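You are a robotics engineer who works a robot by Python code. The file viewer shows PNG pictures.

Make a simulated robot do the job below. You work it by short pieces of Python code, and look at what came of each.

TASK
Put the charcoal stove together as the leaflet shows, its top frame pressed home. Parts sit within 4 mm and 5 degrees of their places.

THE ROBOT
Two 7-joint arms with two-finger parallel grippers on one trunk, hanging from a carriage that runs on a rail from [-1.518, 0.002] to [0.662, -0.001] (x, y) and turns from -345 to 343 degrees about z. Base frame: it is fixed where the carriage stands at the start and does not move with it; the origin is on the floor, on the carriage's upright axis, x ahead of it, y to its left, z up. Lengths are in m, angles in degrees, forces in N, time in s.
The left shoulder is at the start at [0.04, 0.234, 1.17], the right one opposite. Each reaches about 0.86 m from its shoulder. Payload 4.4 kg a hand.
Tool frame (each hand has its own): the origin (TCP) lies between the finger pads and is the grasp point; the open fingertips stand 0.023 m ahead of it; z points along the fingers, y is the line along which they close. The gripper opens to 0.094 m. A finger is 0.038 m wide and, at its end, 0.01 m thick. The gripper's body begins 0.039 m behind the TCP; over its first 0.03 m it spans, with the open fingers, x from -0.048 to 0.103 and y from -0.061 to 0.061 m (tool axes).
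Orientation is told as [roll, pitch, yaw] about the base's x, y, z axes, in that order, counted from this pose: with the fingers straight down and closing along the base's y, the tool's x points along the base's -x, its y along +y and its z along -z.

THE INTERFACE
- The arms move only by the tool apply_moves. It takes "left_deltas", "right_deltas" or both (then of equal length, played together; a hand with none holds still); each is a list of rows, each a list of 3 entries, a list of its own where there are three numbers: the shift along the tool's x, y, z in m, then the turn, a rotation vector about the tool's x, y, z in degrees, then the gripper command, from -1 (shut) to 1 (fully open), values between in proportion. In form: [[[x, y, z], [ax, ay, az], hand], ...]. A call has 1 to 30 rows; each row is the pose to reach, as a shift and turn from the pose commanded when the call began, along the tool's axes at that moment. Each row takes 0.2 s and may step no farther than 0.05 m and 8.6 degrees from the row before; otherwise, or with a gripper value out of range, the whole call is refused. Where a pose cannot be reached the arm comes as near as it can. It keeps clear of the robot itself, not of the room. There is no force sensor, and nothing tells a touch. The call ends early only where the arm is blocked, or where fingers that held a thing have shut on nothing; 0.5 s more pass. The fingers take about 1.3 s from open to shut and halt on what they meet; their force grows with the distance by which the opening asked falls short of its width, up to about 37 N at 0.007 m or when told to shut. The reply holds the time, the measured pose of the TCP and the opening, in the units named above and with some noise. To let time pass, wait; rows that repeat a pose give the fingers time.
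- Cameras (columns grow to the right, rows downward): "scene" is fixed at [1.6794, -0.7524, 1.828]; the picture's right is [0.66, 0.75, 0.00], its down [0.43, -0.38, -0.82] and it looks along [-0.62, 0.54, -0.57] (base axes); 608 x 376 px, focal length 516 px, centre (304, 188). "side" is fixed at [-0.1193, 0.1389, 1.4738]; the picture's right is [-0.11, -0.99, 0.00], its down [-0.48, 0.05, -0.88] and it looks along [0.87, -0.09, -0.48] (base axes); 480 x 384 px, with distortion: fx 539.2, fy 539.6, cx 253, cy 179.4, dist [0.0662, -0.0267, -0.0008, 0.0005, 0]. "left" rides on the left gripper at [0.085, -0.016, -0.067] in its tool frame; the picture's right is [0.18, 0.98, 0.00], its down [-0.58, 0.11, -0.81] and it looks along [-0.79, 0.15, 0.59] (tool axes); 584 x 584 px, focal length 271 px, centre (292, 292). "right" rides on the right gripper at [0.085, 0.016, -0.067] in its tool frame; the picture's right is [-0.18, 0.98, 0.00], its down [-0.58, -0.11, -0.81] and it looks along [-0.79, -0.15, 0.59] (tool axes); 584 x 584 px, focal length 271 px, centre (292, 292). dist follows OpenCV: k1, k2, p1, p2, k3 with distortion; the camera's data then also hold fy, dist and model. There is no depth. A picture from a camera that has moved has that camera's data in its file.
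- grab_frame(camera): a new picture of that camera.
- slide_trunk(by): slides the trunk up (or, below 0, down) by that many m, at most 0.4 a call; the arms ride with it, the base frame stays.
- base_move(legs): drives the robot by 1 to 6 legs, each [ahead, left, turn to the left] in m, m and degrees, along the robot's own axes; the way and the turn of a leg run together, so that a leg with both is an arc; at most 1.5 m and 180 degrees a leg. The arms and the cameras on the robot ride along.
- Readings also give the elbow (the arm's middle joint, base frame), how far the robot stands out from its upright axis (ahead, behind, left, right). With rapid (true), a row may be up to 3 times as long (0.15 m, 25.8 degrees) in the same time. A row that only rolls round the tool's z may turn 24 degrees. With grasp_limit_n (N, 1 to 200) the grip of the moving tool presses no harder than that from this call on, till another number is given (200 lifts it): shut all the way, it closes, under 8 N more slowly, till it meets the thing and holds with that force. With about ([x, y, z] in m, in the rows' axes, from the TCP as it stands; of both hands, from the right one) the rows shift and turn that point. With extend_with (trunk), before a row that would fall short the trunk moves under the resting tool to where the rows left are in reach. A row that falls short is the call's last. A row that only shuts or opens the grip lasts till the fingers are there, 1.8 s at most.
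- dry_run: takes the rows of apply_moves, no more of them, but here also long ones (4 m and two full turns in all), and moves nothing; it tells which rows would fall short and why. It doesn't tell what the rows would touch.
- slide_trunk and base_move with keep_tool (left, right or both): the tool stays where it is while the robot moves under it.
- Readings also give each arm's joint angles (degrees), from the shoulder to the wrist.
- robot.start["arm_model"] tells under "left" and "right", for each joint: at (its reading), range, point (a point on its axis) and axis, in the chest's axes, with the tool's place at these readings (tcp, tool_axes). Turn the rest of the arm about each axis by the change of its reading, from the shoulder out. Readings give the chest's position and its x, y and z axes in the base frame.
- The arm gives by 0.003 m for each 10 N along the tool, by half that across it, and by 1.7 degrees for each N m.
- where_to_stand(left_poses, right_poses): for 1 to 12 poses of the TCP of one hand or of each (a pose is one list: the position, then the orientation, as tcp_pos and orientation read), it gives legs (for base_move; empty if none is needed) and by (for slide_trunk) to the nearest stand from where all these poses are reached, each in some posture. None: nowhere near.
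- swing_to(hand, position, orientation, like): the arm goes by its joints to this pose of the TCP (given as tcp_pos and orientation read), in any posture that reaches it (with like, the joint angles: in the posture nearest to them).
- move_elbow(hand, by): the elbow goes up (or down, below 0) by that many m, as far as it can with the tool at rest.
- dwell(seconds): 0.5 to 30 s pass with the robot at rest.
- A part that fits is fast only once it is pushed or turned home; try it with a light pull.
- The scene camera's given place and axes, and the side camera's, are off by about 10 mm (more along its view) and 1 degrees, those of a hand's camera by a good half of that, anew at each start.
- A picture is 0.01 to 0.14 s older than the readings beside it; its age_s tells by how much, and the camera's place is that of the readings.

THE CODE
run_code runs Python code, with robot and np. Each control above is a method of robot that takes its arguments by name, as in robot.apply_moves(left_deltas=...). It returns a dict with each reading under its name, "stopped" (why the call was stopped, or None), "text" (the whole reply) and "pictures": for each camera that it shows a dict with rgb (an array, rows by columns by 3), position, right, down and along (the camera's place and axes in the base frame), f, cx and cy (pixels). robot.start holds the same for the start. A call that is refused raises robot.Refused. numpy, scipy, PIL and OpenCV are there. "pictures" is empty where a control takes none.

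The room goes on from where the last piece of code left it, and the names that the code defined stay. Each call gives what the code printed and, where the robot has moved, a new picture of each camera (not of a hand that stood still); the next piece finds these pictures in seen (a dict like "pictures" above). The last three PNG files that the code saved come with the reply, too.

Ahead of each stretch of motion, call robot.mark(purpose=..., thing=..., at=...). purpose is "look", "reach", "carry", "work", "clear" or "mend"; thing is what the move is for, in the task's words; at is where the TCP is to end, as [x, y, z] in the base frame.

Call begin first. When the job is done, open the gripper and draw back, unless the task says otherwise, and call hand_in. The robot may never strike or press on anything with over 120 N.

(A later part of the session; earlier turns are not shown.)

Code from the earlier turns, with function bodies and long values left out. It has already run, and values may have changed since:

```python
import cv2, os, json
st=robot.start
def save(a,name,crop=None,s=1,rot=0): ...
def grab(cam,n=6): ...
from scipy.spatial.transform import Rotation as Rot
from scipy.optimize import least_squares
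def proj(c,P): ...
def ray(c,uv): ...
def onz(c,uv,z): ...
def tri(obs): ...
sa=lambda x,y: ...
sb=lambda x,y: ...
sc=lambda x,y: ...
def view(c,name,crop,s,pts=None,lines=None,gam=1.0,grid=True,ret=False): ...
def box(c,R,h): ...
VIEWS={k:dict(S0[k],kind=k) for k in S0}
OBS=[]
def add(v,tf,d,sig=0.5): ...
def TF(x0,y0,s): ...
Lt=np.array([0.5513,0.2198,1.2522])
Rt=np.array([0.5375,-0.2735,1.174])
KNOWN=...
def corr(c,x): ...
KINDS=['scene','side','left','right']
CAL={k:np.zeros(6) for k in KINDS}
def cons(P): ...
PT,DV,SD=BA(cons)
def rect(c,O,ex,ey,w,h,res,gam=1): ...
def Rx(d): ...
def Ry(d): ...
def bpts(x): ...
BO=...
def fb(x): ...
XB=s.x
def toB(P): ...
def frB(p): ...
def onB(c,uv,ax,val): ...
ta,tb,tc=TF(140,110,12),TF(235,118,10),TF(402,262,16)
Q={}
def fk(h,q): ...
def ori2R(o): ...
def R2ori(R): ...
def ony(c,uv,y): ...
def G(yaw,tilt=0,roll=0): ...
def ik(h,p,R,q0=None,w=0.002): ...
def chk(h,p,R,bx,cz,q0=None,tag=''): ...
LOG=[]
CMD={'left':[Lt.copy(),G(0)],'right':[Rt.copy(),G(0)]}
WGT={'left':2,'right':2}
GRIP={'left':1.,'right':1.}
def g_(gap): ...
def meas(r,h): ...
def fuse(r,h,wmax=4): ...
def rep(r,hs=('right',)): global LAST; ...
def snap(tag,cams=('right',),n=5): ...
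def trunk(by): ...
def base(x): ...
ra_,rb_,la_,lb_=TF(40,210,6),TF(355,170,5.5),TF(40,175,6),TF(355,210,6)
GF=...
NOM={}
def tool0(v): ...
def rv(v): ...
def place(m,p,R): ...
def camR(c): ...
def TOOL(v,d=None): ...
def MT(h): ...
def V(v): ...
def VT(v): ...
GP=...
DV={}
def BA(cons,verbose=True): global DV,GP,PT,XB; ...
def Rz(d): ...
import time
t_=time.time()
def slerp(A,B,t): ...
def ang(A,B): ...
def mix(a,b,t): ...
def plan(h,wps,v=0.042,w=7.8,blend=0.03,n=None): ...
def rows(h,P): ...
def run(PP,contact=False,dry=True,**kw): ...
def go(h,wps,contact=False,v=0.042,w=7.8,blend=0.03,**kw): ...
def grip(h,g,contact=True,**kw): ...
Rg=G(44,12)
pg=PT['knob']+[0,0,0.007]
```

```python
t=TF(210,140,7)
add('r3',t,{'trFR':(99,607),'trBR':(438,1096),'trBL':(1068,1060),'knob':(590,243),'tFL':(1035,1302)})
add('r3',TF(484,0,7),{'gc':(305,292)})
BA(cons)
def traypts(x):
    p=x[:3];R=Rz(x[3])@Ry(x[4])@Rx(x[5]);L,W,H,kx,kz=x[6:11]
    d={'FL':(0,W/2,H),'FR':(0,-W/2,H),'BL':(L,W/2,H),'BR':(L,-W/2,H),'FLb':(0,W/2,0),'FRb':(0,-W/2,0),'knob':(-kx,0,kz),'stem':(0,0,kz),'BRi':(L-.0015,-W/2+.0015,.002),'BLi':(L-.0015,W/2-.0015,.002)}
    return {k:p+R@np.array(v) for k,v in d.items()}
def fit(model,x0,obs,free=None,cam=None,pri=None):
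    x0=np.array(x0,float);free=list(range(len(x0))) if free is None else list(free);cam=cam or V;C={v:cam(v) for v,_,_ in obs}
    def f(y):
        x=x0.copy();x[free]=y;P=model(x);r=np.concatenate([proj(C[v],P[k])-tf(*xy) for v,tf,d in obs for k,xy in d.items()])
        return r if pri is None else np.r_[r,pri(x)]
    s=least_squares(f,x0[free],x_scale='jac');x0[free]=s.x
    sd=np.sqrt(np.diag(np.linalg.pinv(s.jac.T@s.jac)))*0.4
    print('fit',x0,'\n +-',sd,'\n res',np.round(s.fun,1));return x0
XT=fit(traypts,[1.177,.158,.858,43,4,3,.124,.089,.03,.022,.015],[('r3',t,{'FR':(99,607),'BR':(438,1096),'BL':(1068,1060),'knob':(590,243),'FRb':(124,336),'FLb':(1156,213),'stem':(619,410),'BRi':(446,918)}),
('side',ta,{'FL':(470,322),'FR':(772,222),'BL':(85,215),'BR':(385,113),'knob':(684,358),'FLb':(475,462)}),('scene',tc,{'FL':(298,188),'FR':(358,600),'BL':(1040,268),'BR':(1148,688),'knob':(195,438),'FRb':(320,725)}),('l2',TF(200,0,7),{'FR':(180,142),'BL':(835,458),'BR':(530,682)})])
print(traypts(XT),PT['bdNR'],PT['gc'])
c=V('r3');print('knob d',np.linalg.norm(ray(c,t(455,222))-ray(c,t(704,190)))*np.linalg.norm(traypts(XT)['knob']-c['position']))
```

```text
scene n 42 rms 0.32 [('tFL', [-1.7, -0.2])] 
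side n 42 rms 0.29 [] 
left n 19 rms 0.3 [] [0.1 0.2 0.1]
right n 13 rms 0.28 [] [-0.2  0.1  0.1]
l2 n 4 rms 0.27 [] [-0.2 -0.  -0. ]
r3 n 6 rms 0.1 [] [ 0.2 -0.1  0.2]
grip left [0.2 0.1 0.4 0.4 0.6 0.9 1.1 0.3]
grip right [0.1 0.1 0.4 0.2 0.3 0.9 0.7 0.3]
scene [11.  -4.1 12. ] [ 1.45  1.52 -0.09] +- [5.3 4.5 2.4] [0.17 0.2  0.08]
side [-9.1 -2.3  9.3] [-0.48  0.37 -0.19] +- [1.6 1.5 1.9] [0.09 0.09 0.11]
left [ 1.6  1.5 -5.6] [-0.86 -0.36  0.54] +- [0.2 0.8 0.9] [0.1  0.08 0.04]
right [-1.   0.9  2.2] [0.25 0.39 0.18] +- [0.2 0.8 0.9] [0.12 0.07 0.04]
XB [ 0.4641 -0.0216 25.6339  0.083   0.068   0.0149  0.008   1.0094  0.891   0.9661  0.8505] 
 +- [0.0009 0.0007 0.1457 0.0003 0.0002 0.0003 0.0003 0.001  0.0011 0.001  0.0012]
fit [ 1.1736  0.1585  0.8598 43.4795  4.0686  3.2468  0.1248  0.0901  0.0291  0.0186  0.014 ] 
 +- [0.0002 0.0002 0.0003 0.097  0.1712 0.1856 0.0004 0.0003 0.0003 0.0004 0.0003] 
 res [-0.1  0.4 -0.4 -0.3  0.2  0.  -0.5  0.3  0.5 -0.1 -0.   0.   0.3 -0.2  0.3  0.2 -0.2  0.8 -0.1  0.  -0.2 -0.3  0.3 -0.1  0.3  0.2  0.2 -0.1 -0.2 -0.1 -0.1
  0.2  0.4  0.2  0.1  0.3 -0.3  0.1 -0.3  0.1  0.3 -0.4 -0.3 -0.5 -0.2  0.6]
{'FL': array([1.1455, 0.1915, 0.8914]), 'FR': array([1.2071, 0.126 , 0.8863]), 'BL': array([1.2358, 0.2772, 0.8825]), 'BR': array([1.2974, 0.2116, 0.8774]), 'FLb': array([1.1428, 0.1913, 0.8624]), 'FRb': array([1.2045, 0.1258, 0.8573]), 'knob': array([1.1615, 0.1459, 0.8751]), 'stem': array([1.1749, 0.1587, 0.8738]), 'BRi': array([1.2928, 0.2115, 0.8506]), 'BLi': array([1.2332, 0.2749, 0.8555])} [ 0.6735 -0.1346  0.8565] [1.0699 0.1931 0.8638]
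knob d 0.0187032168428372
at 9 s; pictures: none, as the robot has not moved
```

```python
RT=Rz(XT[3])@Ry(XT[4])@Rx(XT[5]);Rrel=G(0,15);prel=np.array([-.0245,0,.0245])
Rg=RT@Rrel;pg=XT[:3]+RT@prel;print(pg)
robot.mark(purpose='reach',thing='ash tray',at=pg.tolist())
go('right',[(pg,Rg,g_(0.04))],v=0.025)
r=grip('right',-1);snap('4')
if 0.012<r['right_finger_gap']<0.022:
    robot.mark(purpose='carry',thing='ash tray',at=frB([0,-.1,.902]).tolist())
    go('right',[(pg+[0,0,.04],None,None,.02),(pg+[-.005,-.03,.10],Rz(50)@Rrel,None,.03)]);snap('5',('right','scene'))
```

```text
[1.1581 0.1419 0.886 ]
t 10.7 stopped None base [0.6323, -0.0031, -0.1] chest [0.6346, -0.0012, 1.3012]
  right [1.1608 0.1406 0.8864] [3.3, -10.7, 42.5] gap 0.0396 dmm [ 2.7 -1.3  0.4] ddeg [-0.14  0.15 -0.12] 
    q [64.9, -5.5, -96.0, 59.9, 67.3, -64.0, 27.6] elb [1.007, -0.1675, 1.1408]
["right joints allow a turn about the tool's z of: [170.0, -200.0]"]
t 11.5 stopped None base [0.6323, -0.0031, -0.1] chest [0.6345, -0.0011, 1.3012]
  right [1.16   0.1407 0.8857] [3.2, -10.7, 42.5] gap 0.0181 dmm [ 1.  -0.8 -0.4] ddeg [-0.16  0.04 -0.1 ] 
    q [64.9, -5.6, -96.1, 60.0, 67.3, -64.0, 27.7] elb [1.007, -0.1675, 1.1408]
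["right joints allow a turn about the tool's z of: [170.0, -200.0]"]
t 13.3 stopped None base [0.6323, -0.0031, -0.1] chest [0.6353, -0.0009, 1.3011]
  right [1.1536 0.1101 0.9856] [0.1, -15.1, 49.7] gap 0.0181 dmm [ 0.5 -1.8 -0.4] ddeg [ 0.14  0.01 -0.27] 
    q [74.3, 4.1, -95.1, 81.2, 67.6, -68.5, 31.1] elb [1.0357, -0.2293, 1.1968]
["right joints allow a turn about the tool's z of: [180.0, -200.0]"]
at 13 s; pictures: scene, right, side
```

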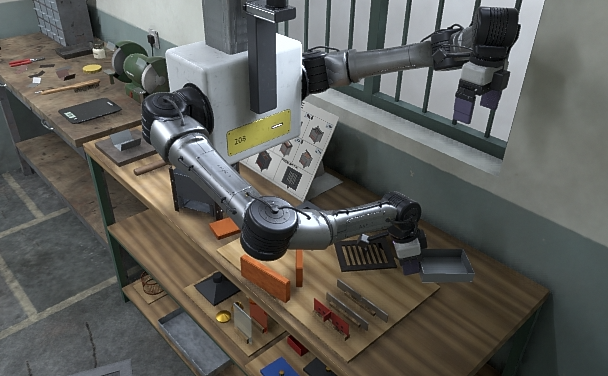

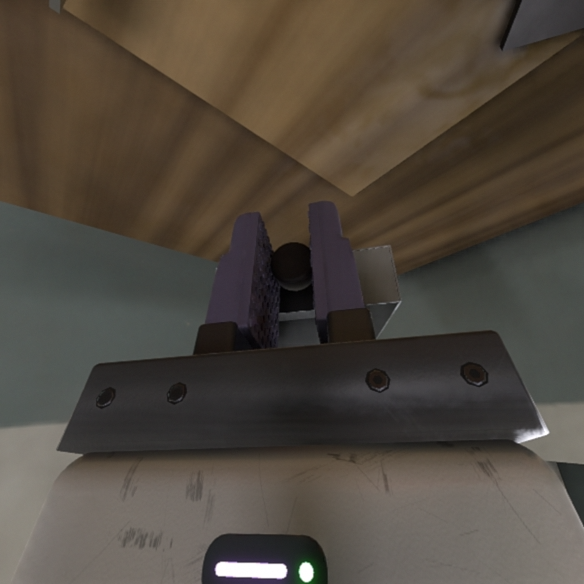

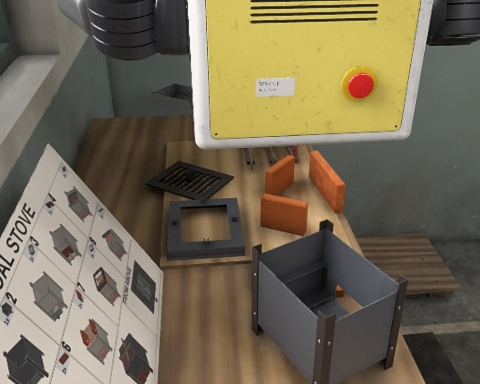

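```python
def traybox(p,R):
    Rt_=R@Rrel.T;o=p-Rt_@prel;return box(o+Rt_@np.array([.0624,0,.0145]),Rt_,[.0624,.045,.0145])
ims=[view(V(v),'',(190,190,420,360),4,gam=.55,lines=traybox(*TOOL(v)),ret=True) for v in('r4','r5')]
save(np.vstack(ims),'a.png')
view(V('scene5'),'b.png',(390,230,490,300),12,gam=.7,lines=traybox(*TOOL('r5')))
view(V('r5'),'c.png',(0,0,584,220),2.7,gam=.6,pts=[PT['gc'],Q['bar1Far']])
```

```text
at 13 s; pictures: a.png, b.png, c.png
```

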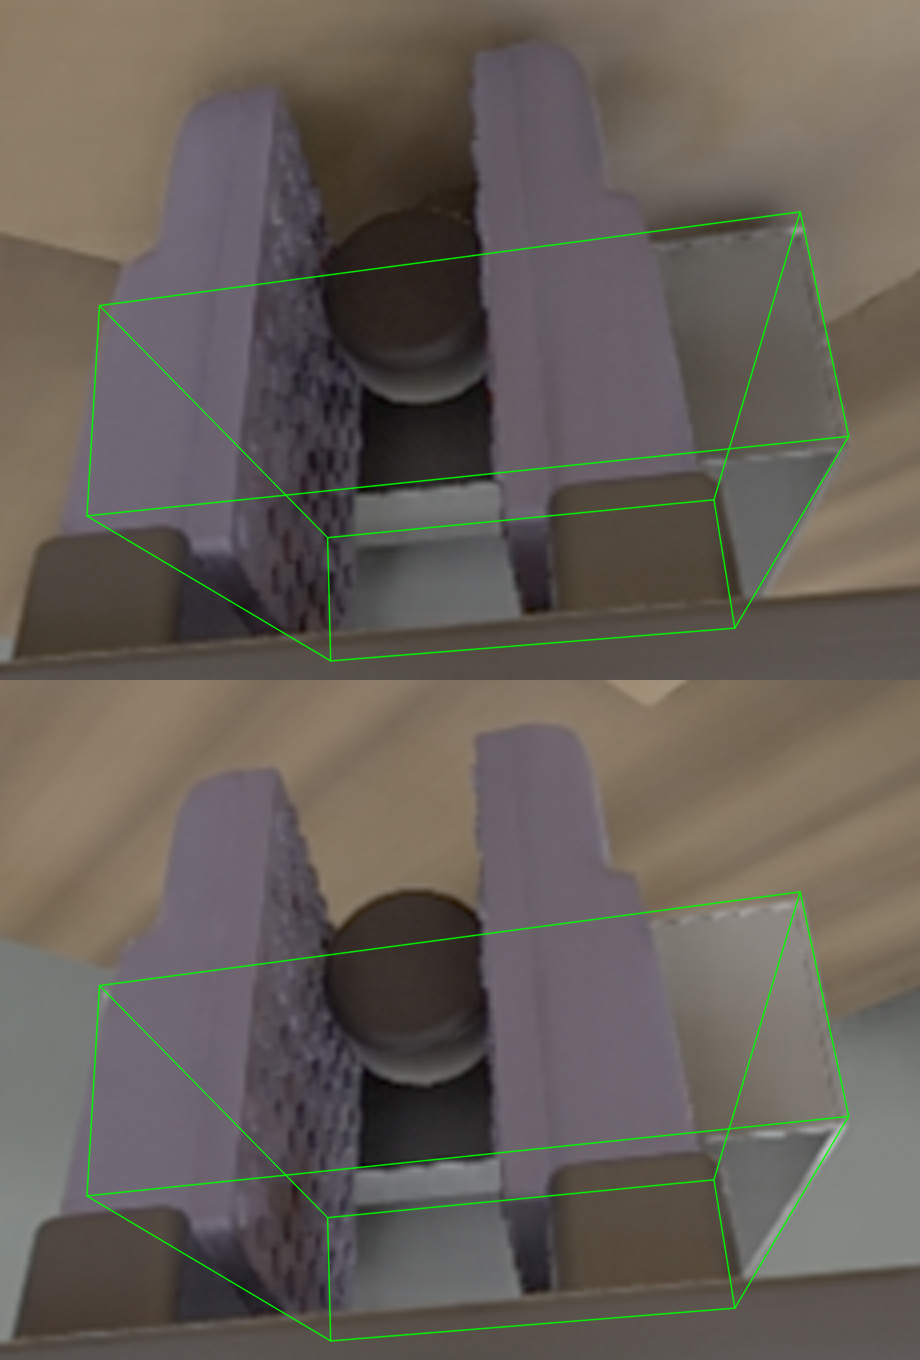

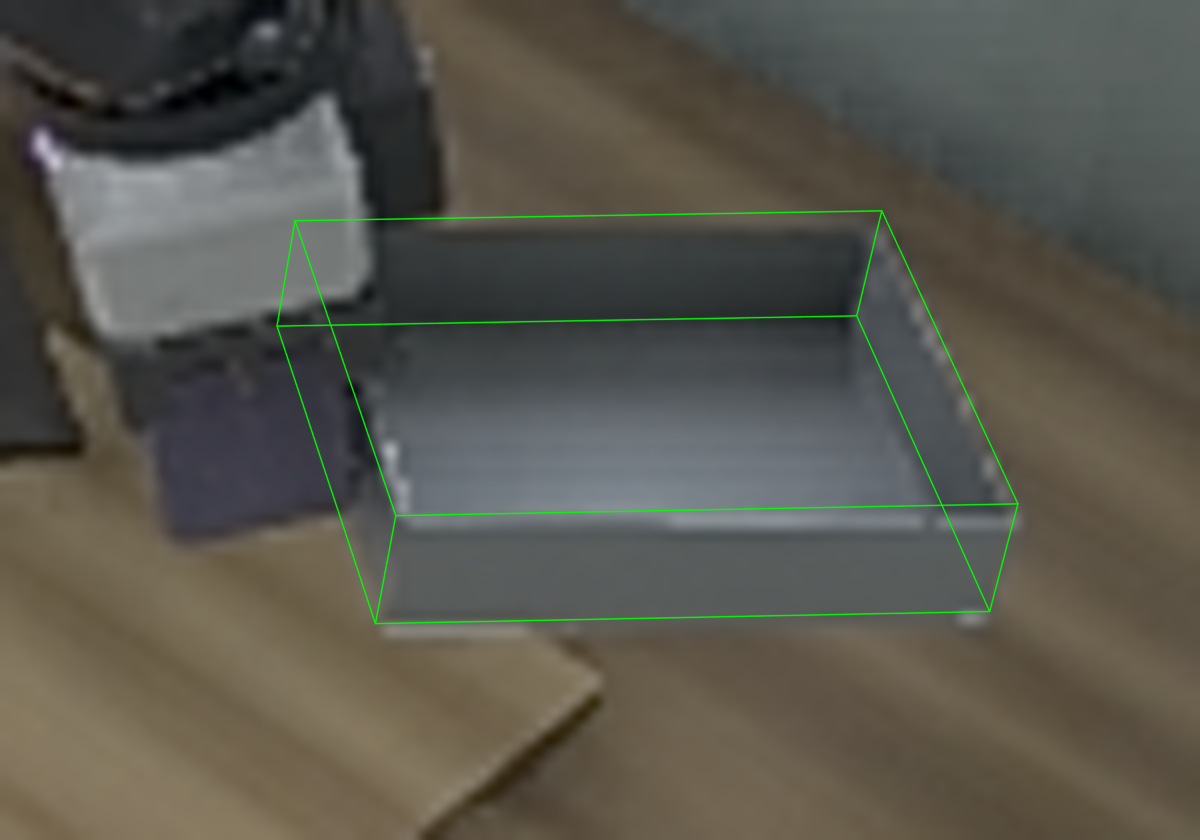

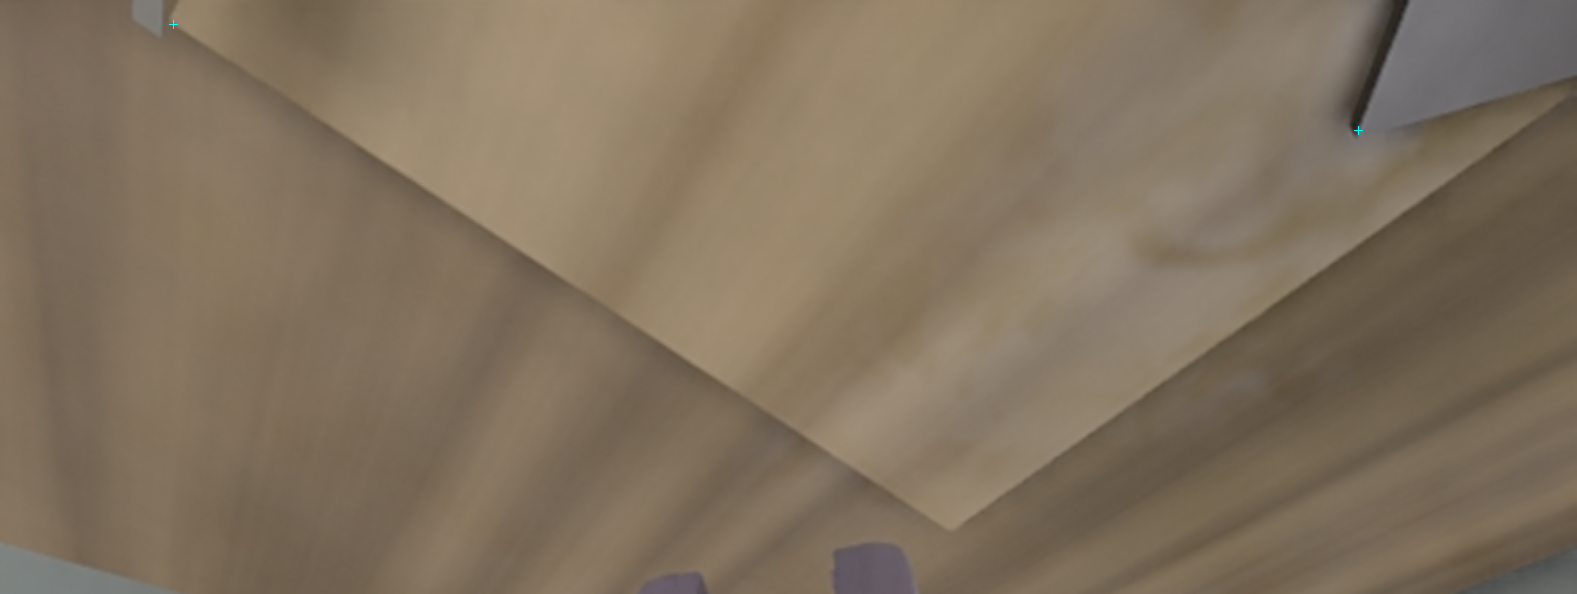

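```python
PSI=XB[2];pp=frB([0,-.25,0.985]);BX=0.10
robot.mark(purpose='carry',thing='ash tray',at=frB([0,-.1,.902]).tolist())
go('right',[(pp+[0.6346-BX,0,0],Rz(PSI+90)@G(0,16))]);snap('6',('right','scene'))
base(BX);snap('7',('right','scene','side'))
```

```text
t 15.7 stopped None base [0.6323, -0.0031, -0.1] chest [0.6344, -0.0012, 1.3]
  right [ 1.1073 -0.2485  0.9869] [-0.5, -15.7, 115.9] gap 0.0181 dmm [ 0.5 -1.5  1.9] ddeg [-0.06 -0.56  0.13] 
    q [76.0, 53.7, -97.3, 104.3, 91.9, -67.2, -67.6] elb [0.9115, -0.5182, 1.2377]
["right joints allow a turn about the tool's z of: [240.0, -100.0]"]
t 18.9 stopped None base [0.1001, -0.0005, 0.5] chest [0.0995, -0.0013, 1.3007]
  left [0.6501 0.2205 1.3837] [-0.1, 0.0, 0.4] gap 0.0941 dmm [0.1 1.3 1. ] ddeg [-0.1  0.1  0.4] 
    q [106.8, 35.8, -75.7, 82.9, 101.7, -115.2, 51.5] elb [0.4415, 0.4295, 1.3989]
  right [ 0.5735 -0.246   0.9858] [-0.3, -16.0, 115.9] gap 0.0181 dmm [1.  1.3 0.4] ddeg [ 0.14 -0.15  0.16] 
    q [75.9, 53.6, -97.2, 104.0, 92.2, -67.3, -67.9] elb [0.3786, -0.5163, 1.2391]
at 19 s; pictures: scene, right, left, side
```

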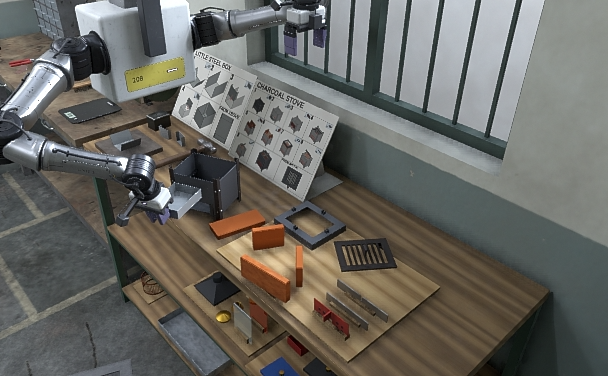

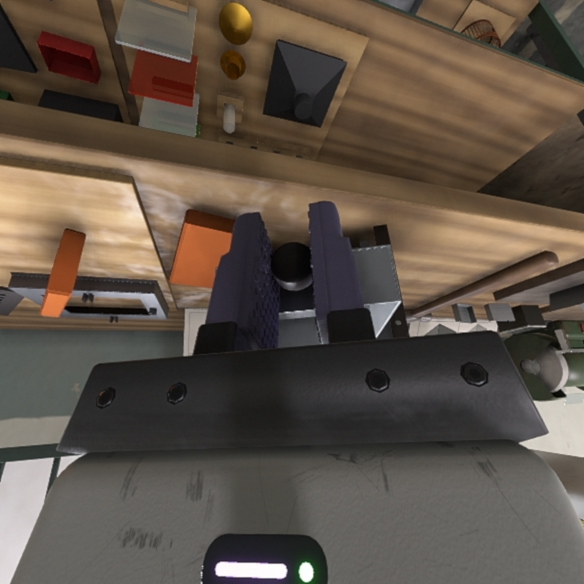

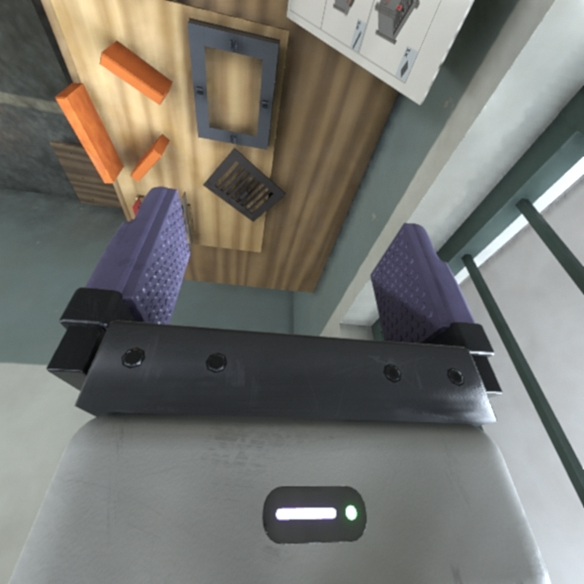

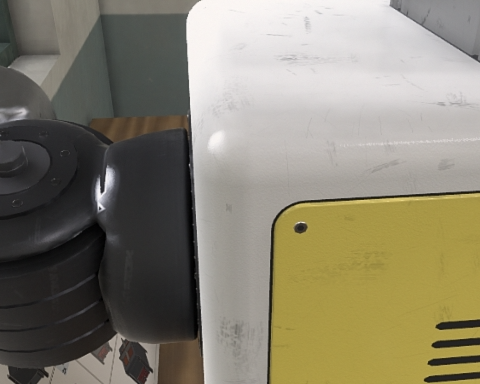

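```python
snap('7',('left',))
allp=lambda:[p for n,p in PT.items() if n not in KNOWN and not n.startswith(('tr','knob'))]
view(V('r7'),'a.png',(0,150,250,340),6,gam=.65,pts=allp())
view(V('r7'),'b.png',(250,200,430,360),8,gam=.55,pts=allp(),lines=traybox(*TOOL('r7')))
view(V('r6'),'c.png',(0,100,584,380),2.7,gam=.65,pts=allp())
```

```text
at 19 s; pictures: a.png, b.png, c.png
```

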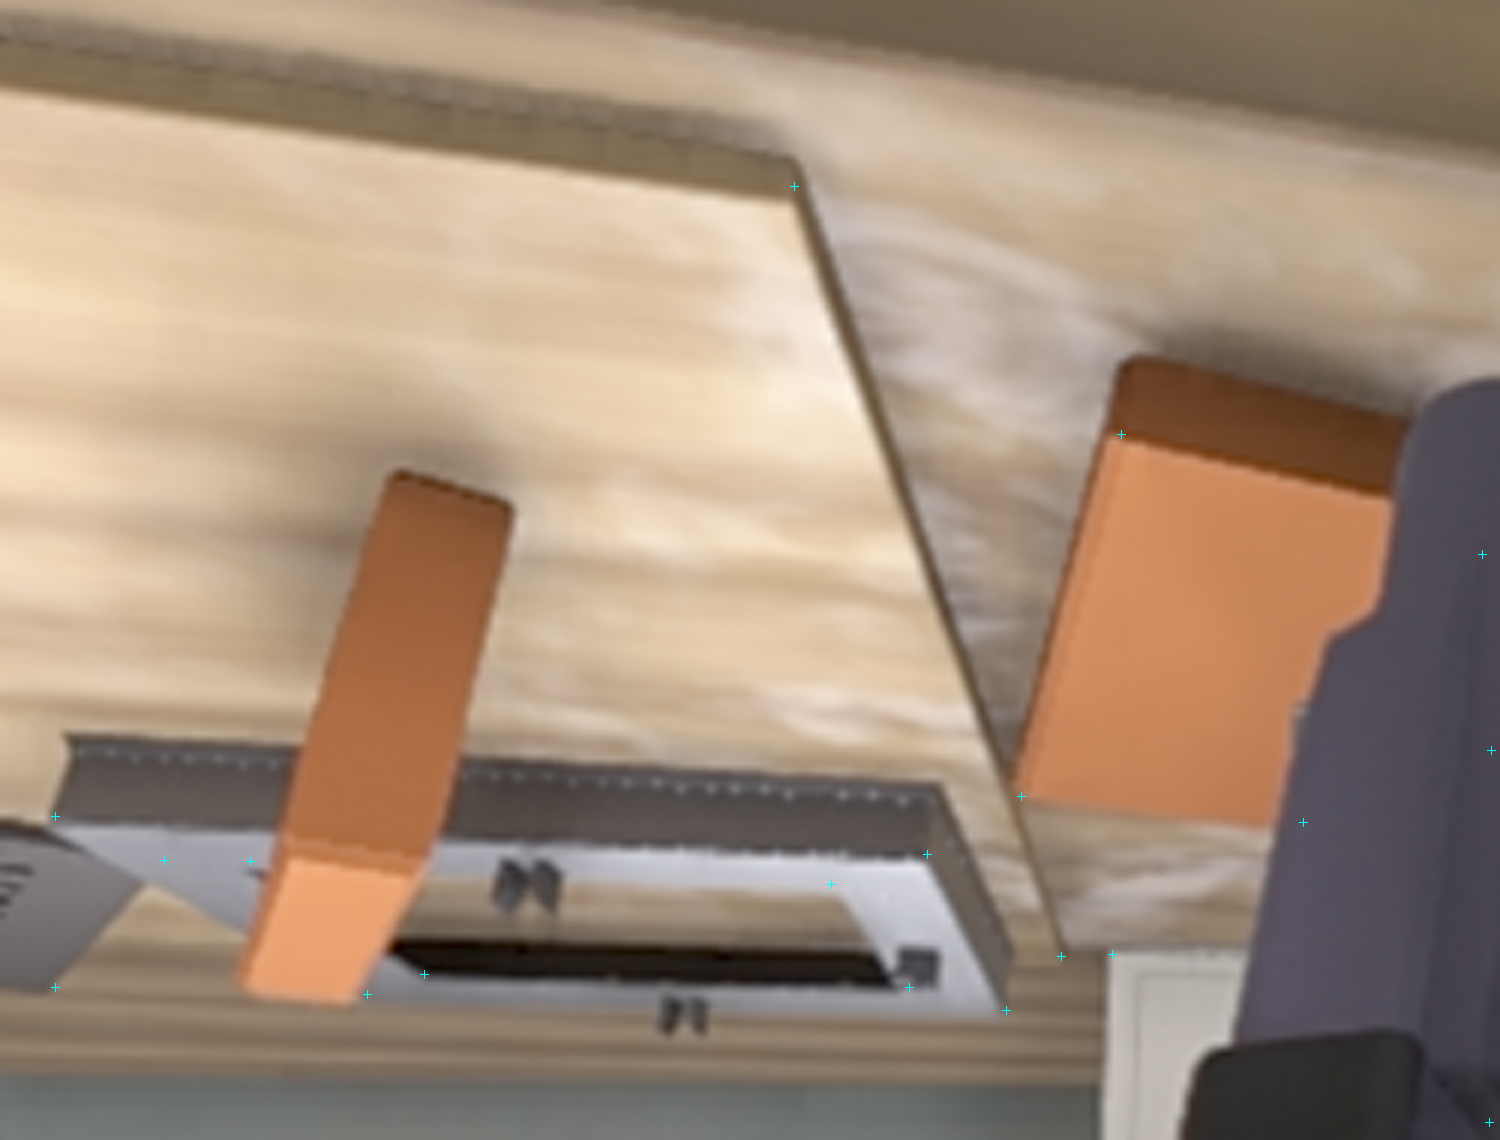

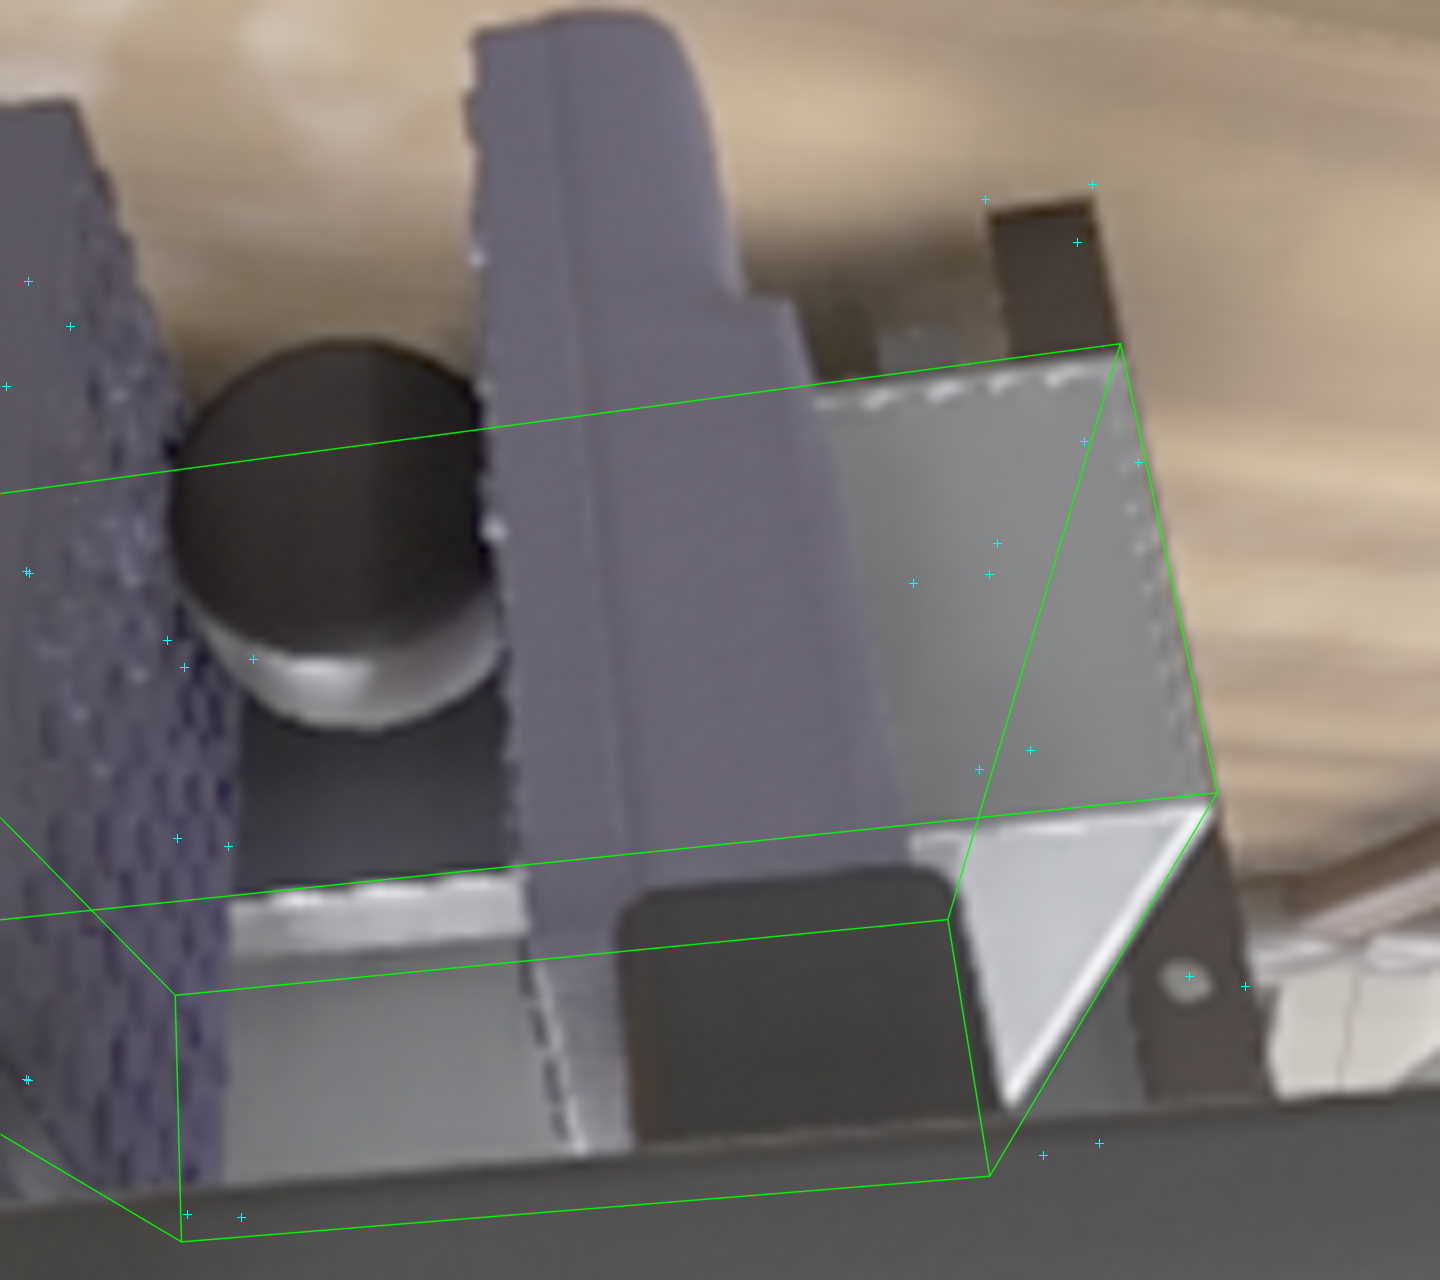

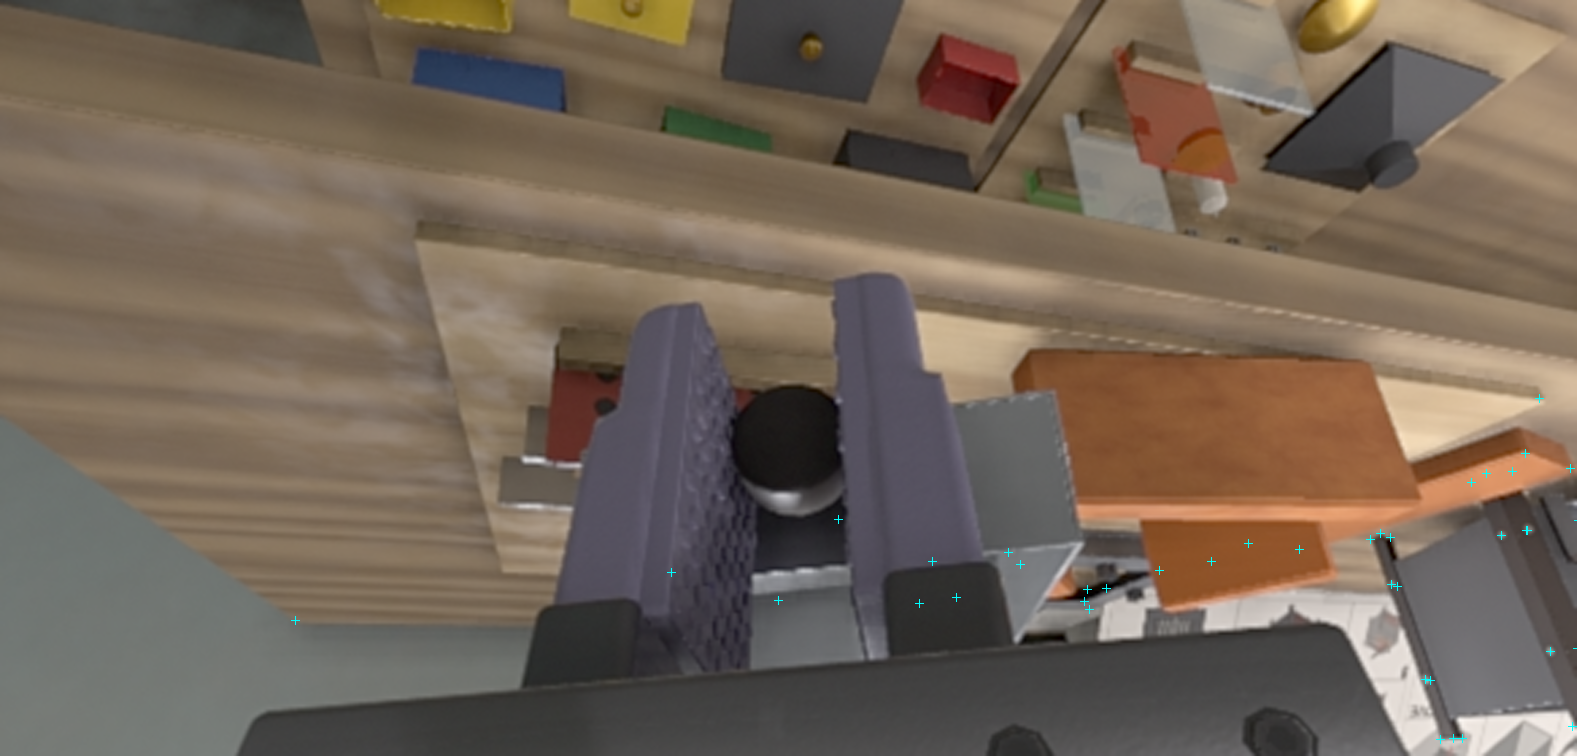

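```python
add('r7',TF(0,150,6),{'bdNR':(793,203),'fFR':(48,822),'fNR':(926,861),'fNL':(1003,1018),'fiNR':(832,892),'lfC':(1107,955)})
add('r7',TF(250,200,8),{'B:FLbot':(1093,197),'B:FLbotu':(987,212),'B:FLf2':(1186,981)})
add('r6',TF(0,100,2.7),{'bdFR':(416,238),'bdNR':(1541,402),'bdFL':(502,573)},.6)
add('r5',TF(0,0,2.7),{'gc':(1358,137),'bdFL':(951,530)},.6)
add('scene',TF(390,230,12),{'bdFL':(603,680)})
OBS[:]=[o for o in OBS if o[1] not in('kFR','kNL','kNR','kFL')]
def cons(P):
    r=[]
    for g in(['fFL','fNL','fNR','fFR','fiNR','fiNL','fiFL','fiFR'],['ga','gb','gc','gd'],['bdNR','bdNL','bdFR','bdFL']):
        z=np.array([P[n][2] for n in g]); r+=list((z-z.mean())/0.0003)
    return r
BA(cons);print({n:PT[n] for n in('bdNR','bdFL','fNR','gc')})
def wire(P,col=(0,255,0),close=True):
    P=[frB(p) for p in P];return [(P[i],P[(i+1)%len(P)],col) for i in range(len(P)-(0 if close else 1))]
def bodywire(ai=.0785,bi=.0635,zw=.9955,zf=.8755,zo=.911,zl=.9355,w=.0475):
    L=[]
    for z in(zw,zl,zf): L+=wire([(ai,bi,z),(-ai,bi,z),(-ai,-bi,z),(ai,-bi,z)])
    L+=wire([(w,-bi,zf),(w,-bi,zo),(-w,-bi,zo),(-w,-bi,zf)],(255,255,0))
    return L
view(V('side2'),'a.png',(245,214,415,384),8,gam=0.6,lines=bodywire(),pts=[p for n,p in PT.items() if n[:2]=='B:'])
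view(V('scene'),'b.png',(162,142,250,226),14,gam=0.6,lines=bodywire())
view(V('l7'),'c.png',(40,0,320,260),5,gam=.7,pts=allp())
```

```text
scene n 40 rms 0.29 [('tFL', [-1.7, -0.2])] 
side n 42 rms 0.3 [] 
left n 16 rms 0.32 [] [0.1 0.2 0.4]
right n 10 rms 0.3 [] [0.1 0.2 0.2]
l2 n 4 rms 0.27 [] [-0.2 -0.1 -0. ]
r3 n 6 rms 0.09 [] [0.3 0.1 0.5]
r5 n 2 rms 0.1 [] [-0.2 -0.3 -0.3]
r6 n 3 rms 0.2 [] [ 0.2  0.1 -0.1]
r7 n 9 rms 0.22 [] [-0.2 -0.  -0.4]
grip left [0.2 0.1 0.4 0.4 0.5 0.9 1.1 0.3]
grip right [0.2 0.1 0.3 0.2 0.3 1.  0.7 0.3]
scene [10.4 -6.2 13. ] [ 1.39  1.53 -0.08] +- [4.4 4.1 1.9] [0.16 0.16 0.07]
side [-9.2 -2.   9.7] [-0.45  0.39 -0.2 ] +- [1.5 1.4 1.5] [0.08 0.08 0.1 ]
left [ 1.7  1.4 -5.7] [-0.85 -0.4   0.55] +- [0.2 0.7 0.7] [0.09 0.07 0.04]
right [-1.1  0.9  2.1] [0.29 0.42 0.17] +- [0.1 0.7 0.6] [0.09 0.06 0.04]
XB [ 0.464  -0.0216 25.6138  0.083   0.0679  0.0148  0.008   1.0098  0.8915  0.9663  0.8514] 
 +- [0.0006 0.0006 0.1414 0.0002 0.0002 0.0003 0.0003 0.0009 0.001  0.0008 0.001 ]
{'bdNR': array([ 0.673 , -0.1344,  0.858 ]), 'bdFL': array([1.1925, 0.2231, 0.8581]), 'fNR': array([0.6872, 0.0689, 0.8798]), 'gc': array([1.0699, 0.1928, 0.8644])}
at 19 s; pictures: a.png, b.png, c.png
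```

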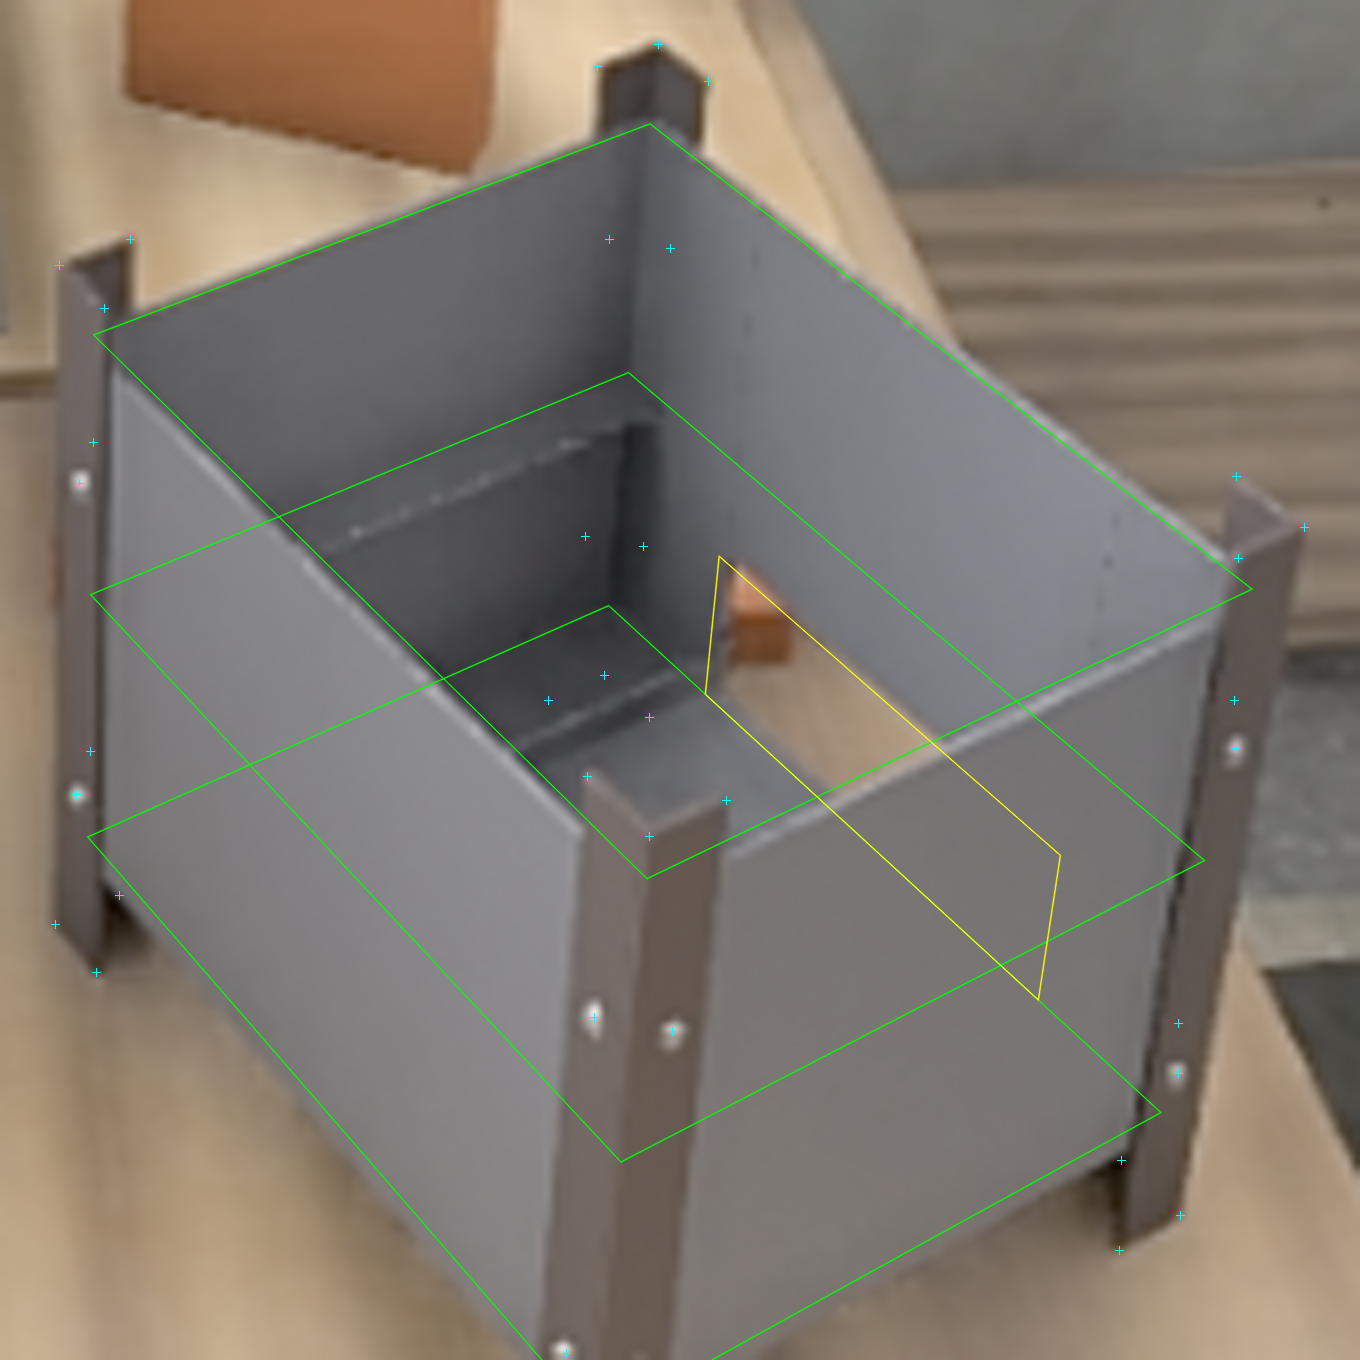

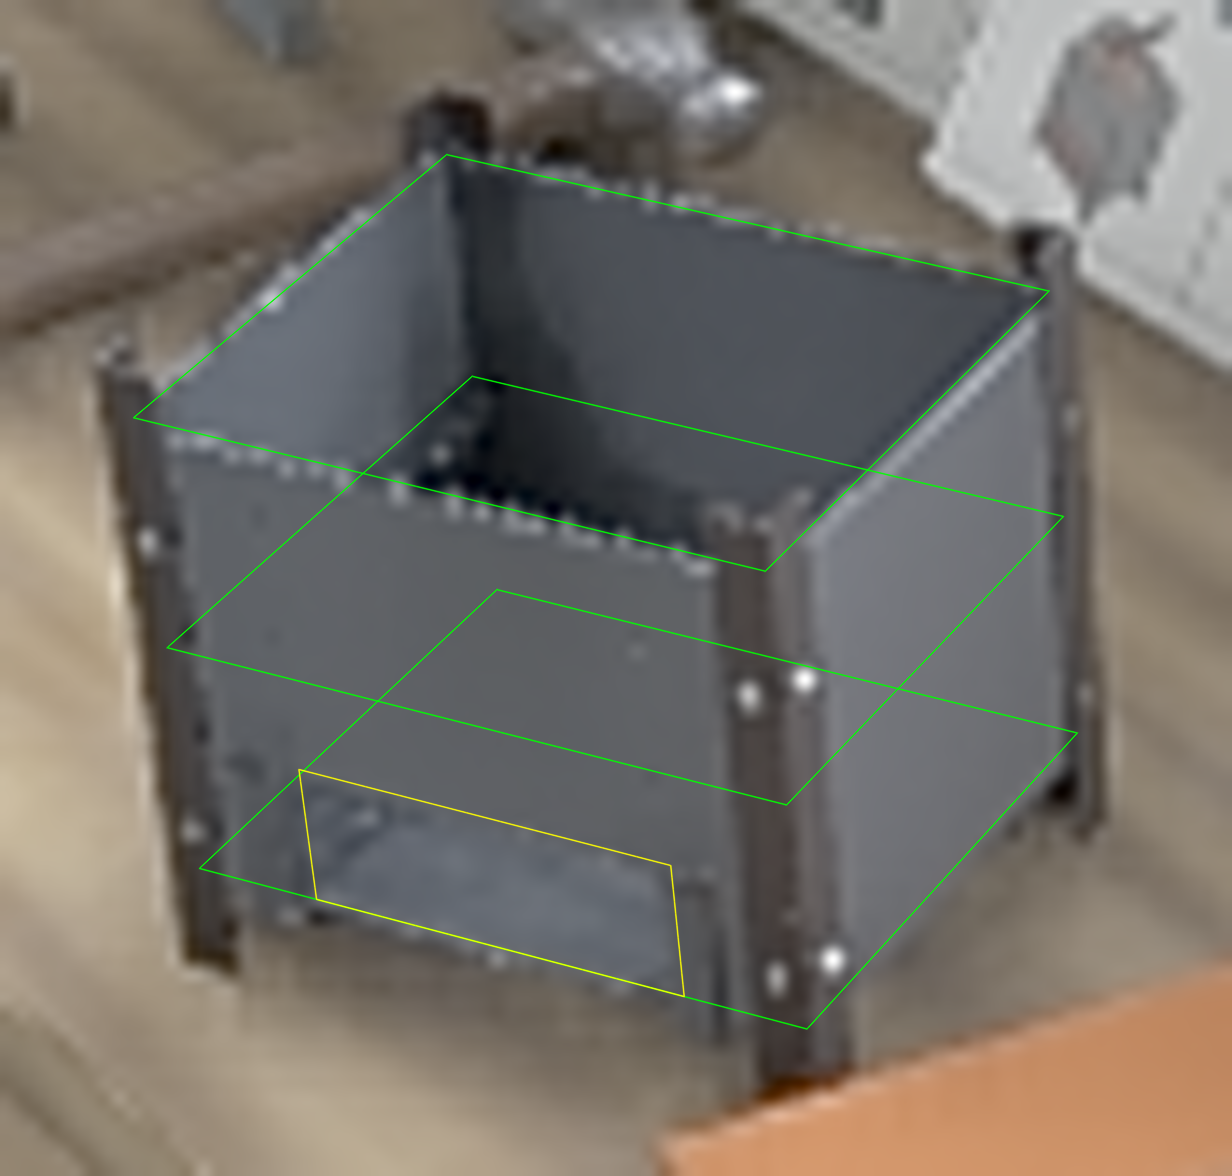

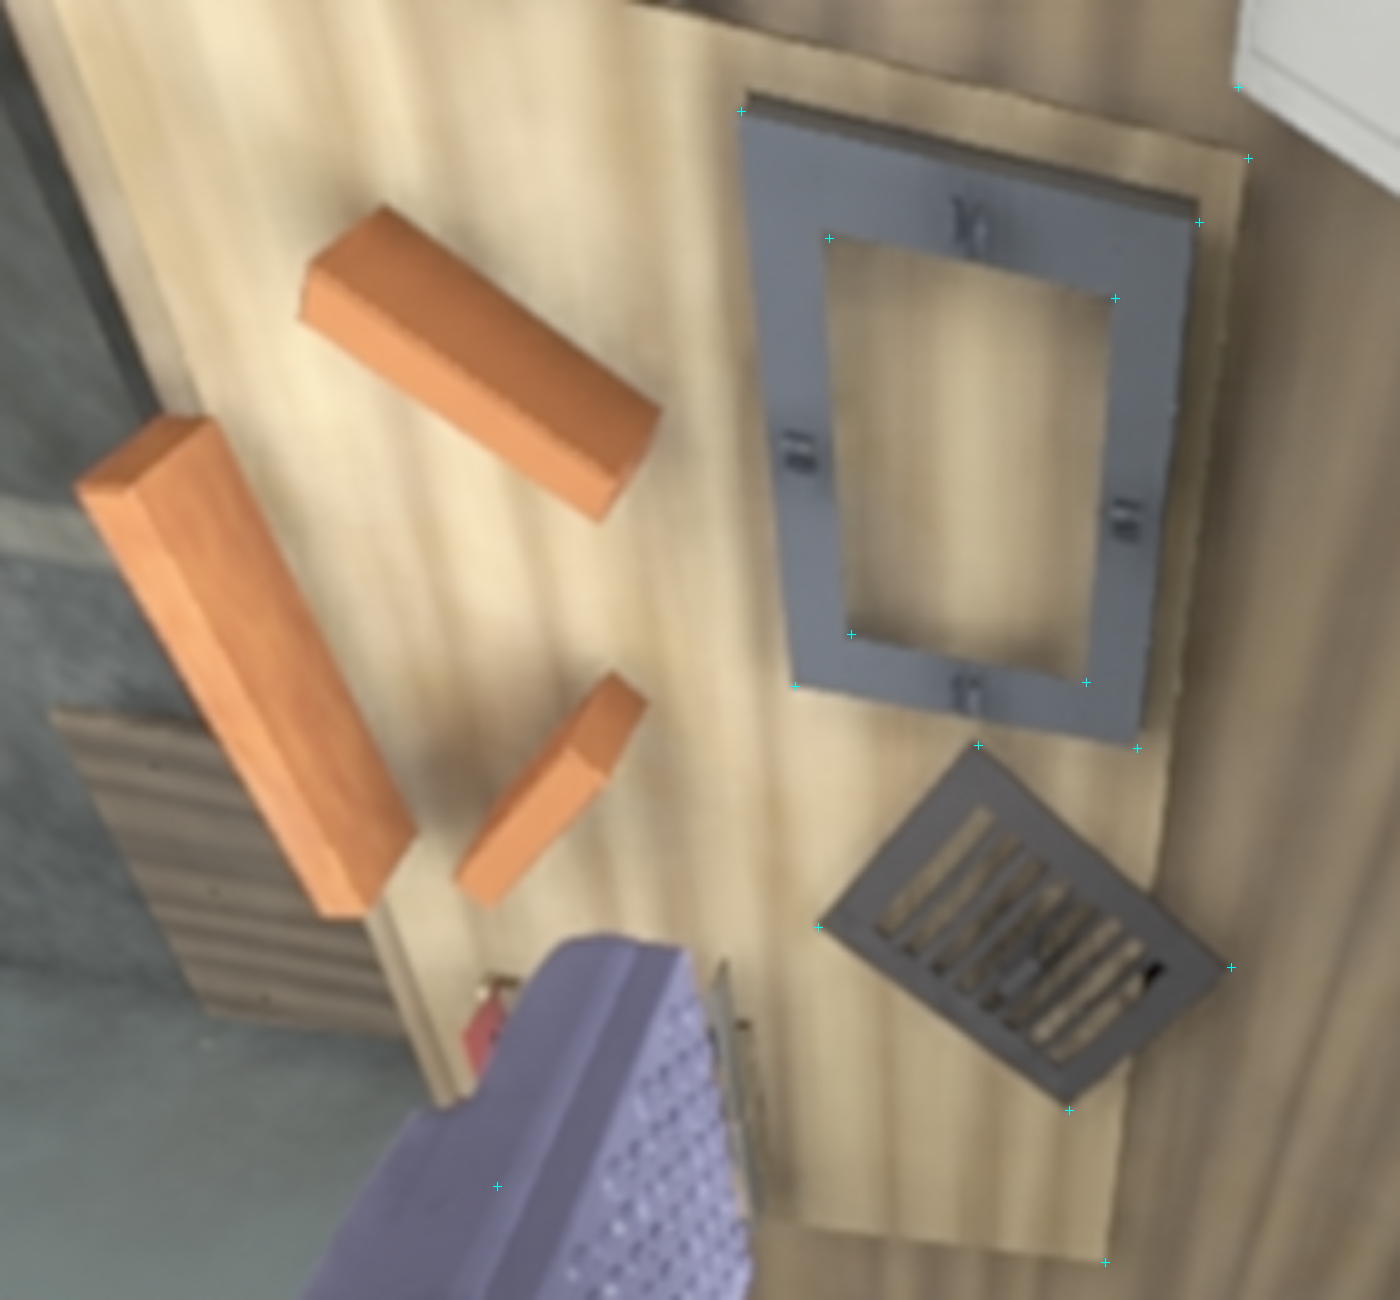

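```python
view(V('scene7'),'a.png',(140,160,230,230),14,gam=.7,lines=traybox(*TOOL('r7')))
uv=proj(V('scene6'),TOOL('r6')[0]).astype(int);print(uv)
view(V('scene6'),'b.png',(uv[0]-20,uv[1]-65,uv[0]+80,uv[1]+20),12,gam=.7,lines=traybox(*TOOL('r6')))
def ldist(c,A,B,uv):
    n=np.cross(A-c['position'],B-c['position']);n/=np.linalg.norm(n);d=ray(c,uv);return float(n@d)*c['f']/(d@c['along'])
def fit2(model,x0,obs,free=None,cam=None,pri=None):
    # obs entries: (view,tf,[(name or (nameA,nameB),(x,y)),...])
    x0=np.array(x0,float);free=list(range(len(x0))) if free is None else list(free);cam=cam or V;C={v:cam(v) for v,_,_ in obs}
    def f(y):
        x=x0.copy();x[free]=y;P=model(x);r=[]
        for v,tf,d in obs:
            for k,xy in d:
                if isinstance(k,str): r+=list(proj(C[v],P[k])-tf(*xy))
                else: r.append(ldist(C[v],P[k[0]],P[k[1]],tf(*xy)))
        return np.array(r if pri is None else r+list(pri(x)))
    s=least_squares(f,x0[free],x_scale='jac');x0[free]=s.x
    sd=np.sqrt(np.diag(np.linalg.pinv(s.jac.T@s.jac)))*0.4
    print('fit',x0,'\n +-',sd,'\n res',np.round(s.fun,1));return x0
def VH(Rh): return lambda v: place(MT(VIEWS[v]['kind']),np.zeros(3),Rh)
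t=TF(250,200,8)
XH=fit2(traypts,np.r_[-prel,0,1,0,XT[6:]],[('r7',t,[('FLb',(1119,353)),('FL',(1215,803)),(('FLb','FRb'),(820,393)),(('FL','FR'),(240,900)),(('FL','FR'),(510,871)),(('FL','BL'),(1019,1103)),(('BRi','BLi'),(240,962)),(('BRi','BLi'),(510,935))])],free=range(6),cam=VH(Rrel),pri=lambda x:[traypts(x)['knob'][1]/.0005])
print(traypts(XH))
```

```text
[285 326]
fit [ 0.0271  0.0005 -0.0255  0.9039  2.157   0.4548  0.1248  0.0901  0.0291  0.0186  0.014 ] 
 +- [0.0008 0.0002 0.0003 0.2679 0.1445 0.2086] 
 res [ 0.4 -0.2 -0.6 -0.1 -0.1  0.1  0.3 -0.   0.  -0.1  0.2]
{'FL': array([0.0275, 0.0453, 0.0039]), 'FR': array([ 0.0289, -0.0448,  0.0032]), 'BL': array([ 0.1521,  0.0473, -0.0008]), 'BR': array([ 0.1535, -0.0428, -0.0015]), 'FLb': array([ 0.0264,  0.0456, -0.0252]), 'FRb': array([ 0.0278, -0.0446, -0.0259]), 'knob': array([ 0.009 ,  0.0001, -0.0108]), 'stem': array([ 0.0276,  0.0004, -0.0115]), 'BRi': array([ 0.151 , -0.0411, -0.0285]), 'BLi': array([ 0.1496,  0.046 , -0.0278])}
at 19 s; pictures: a.png, b.png
```

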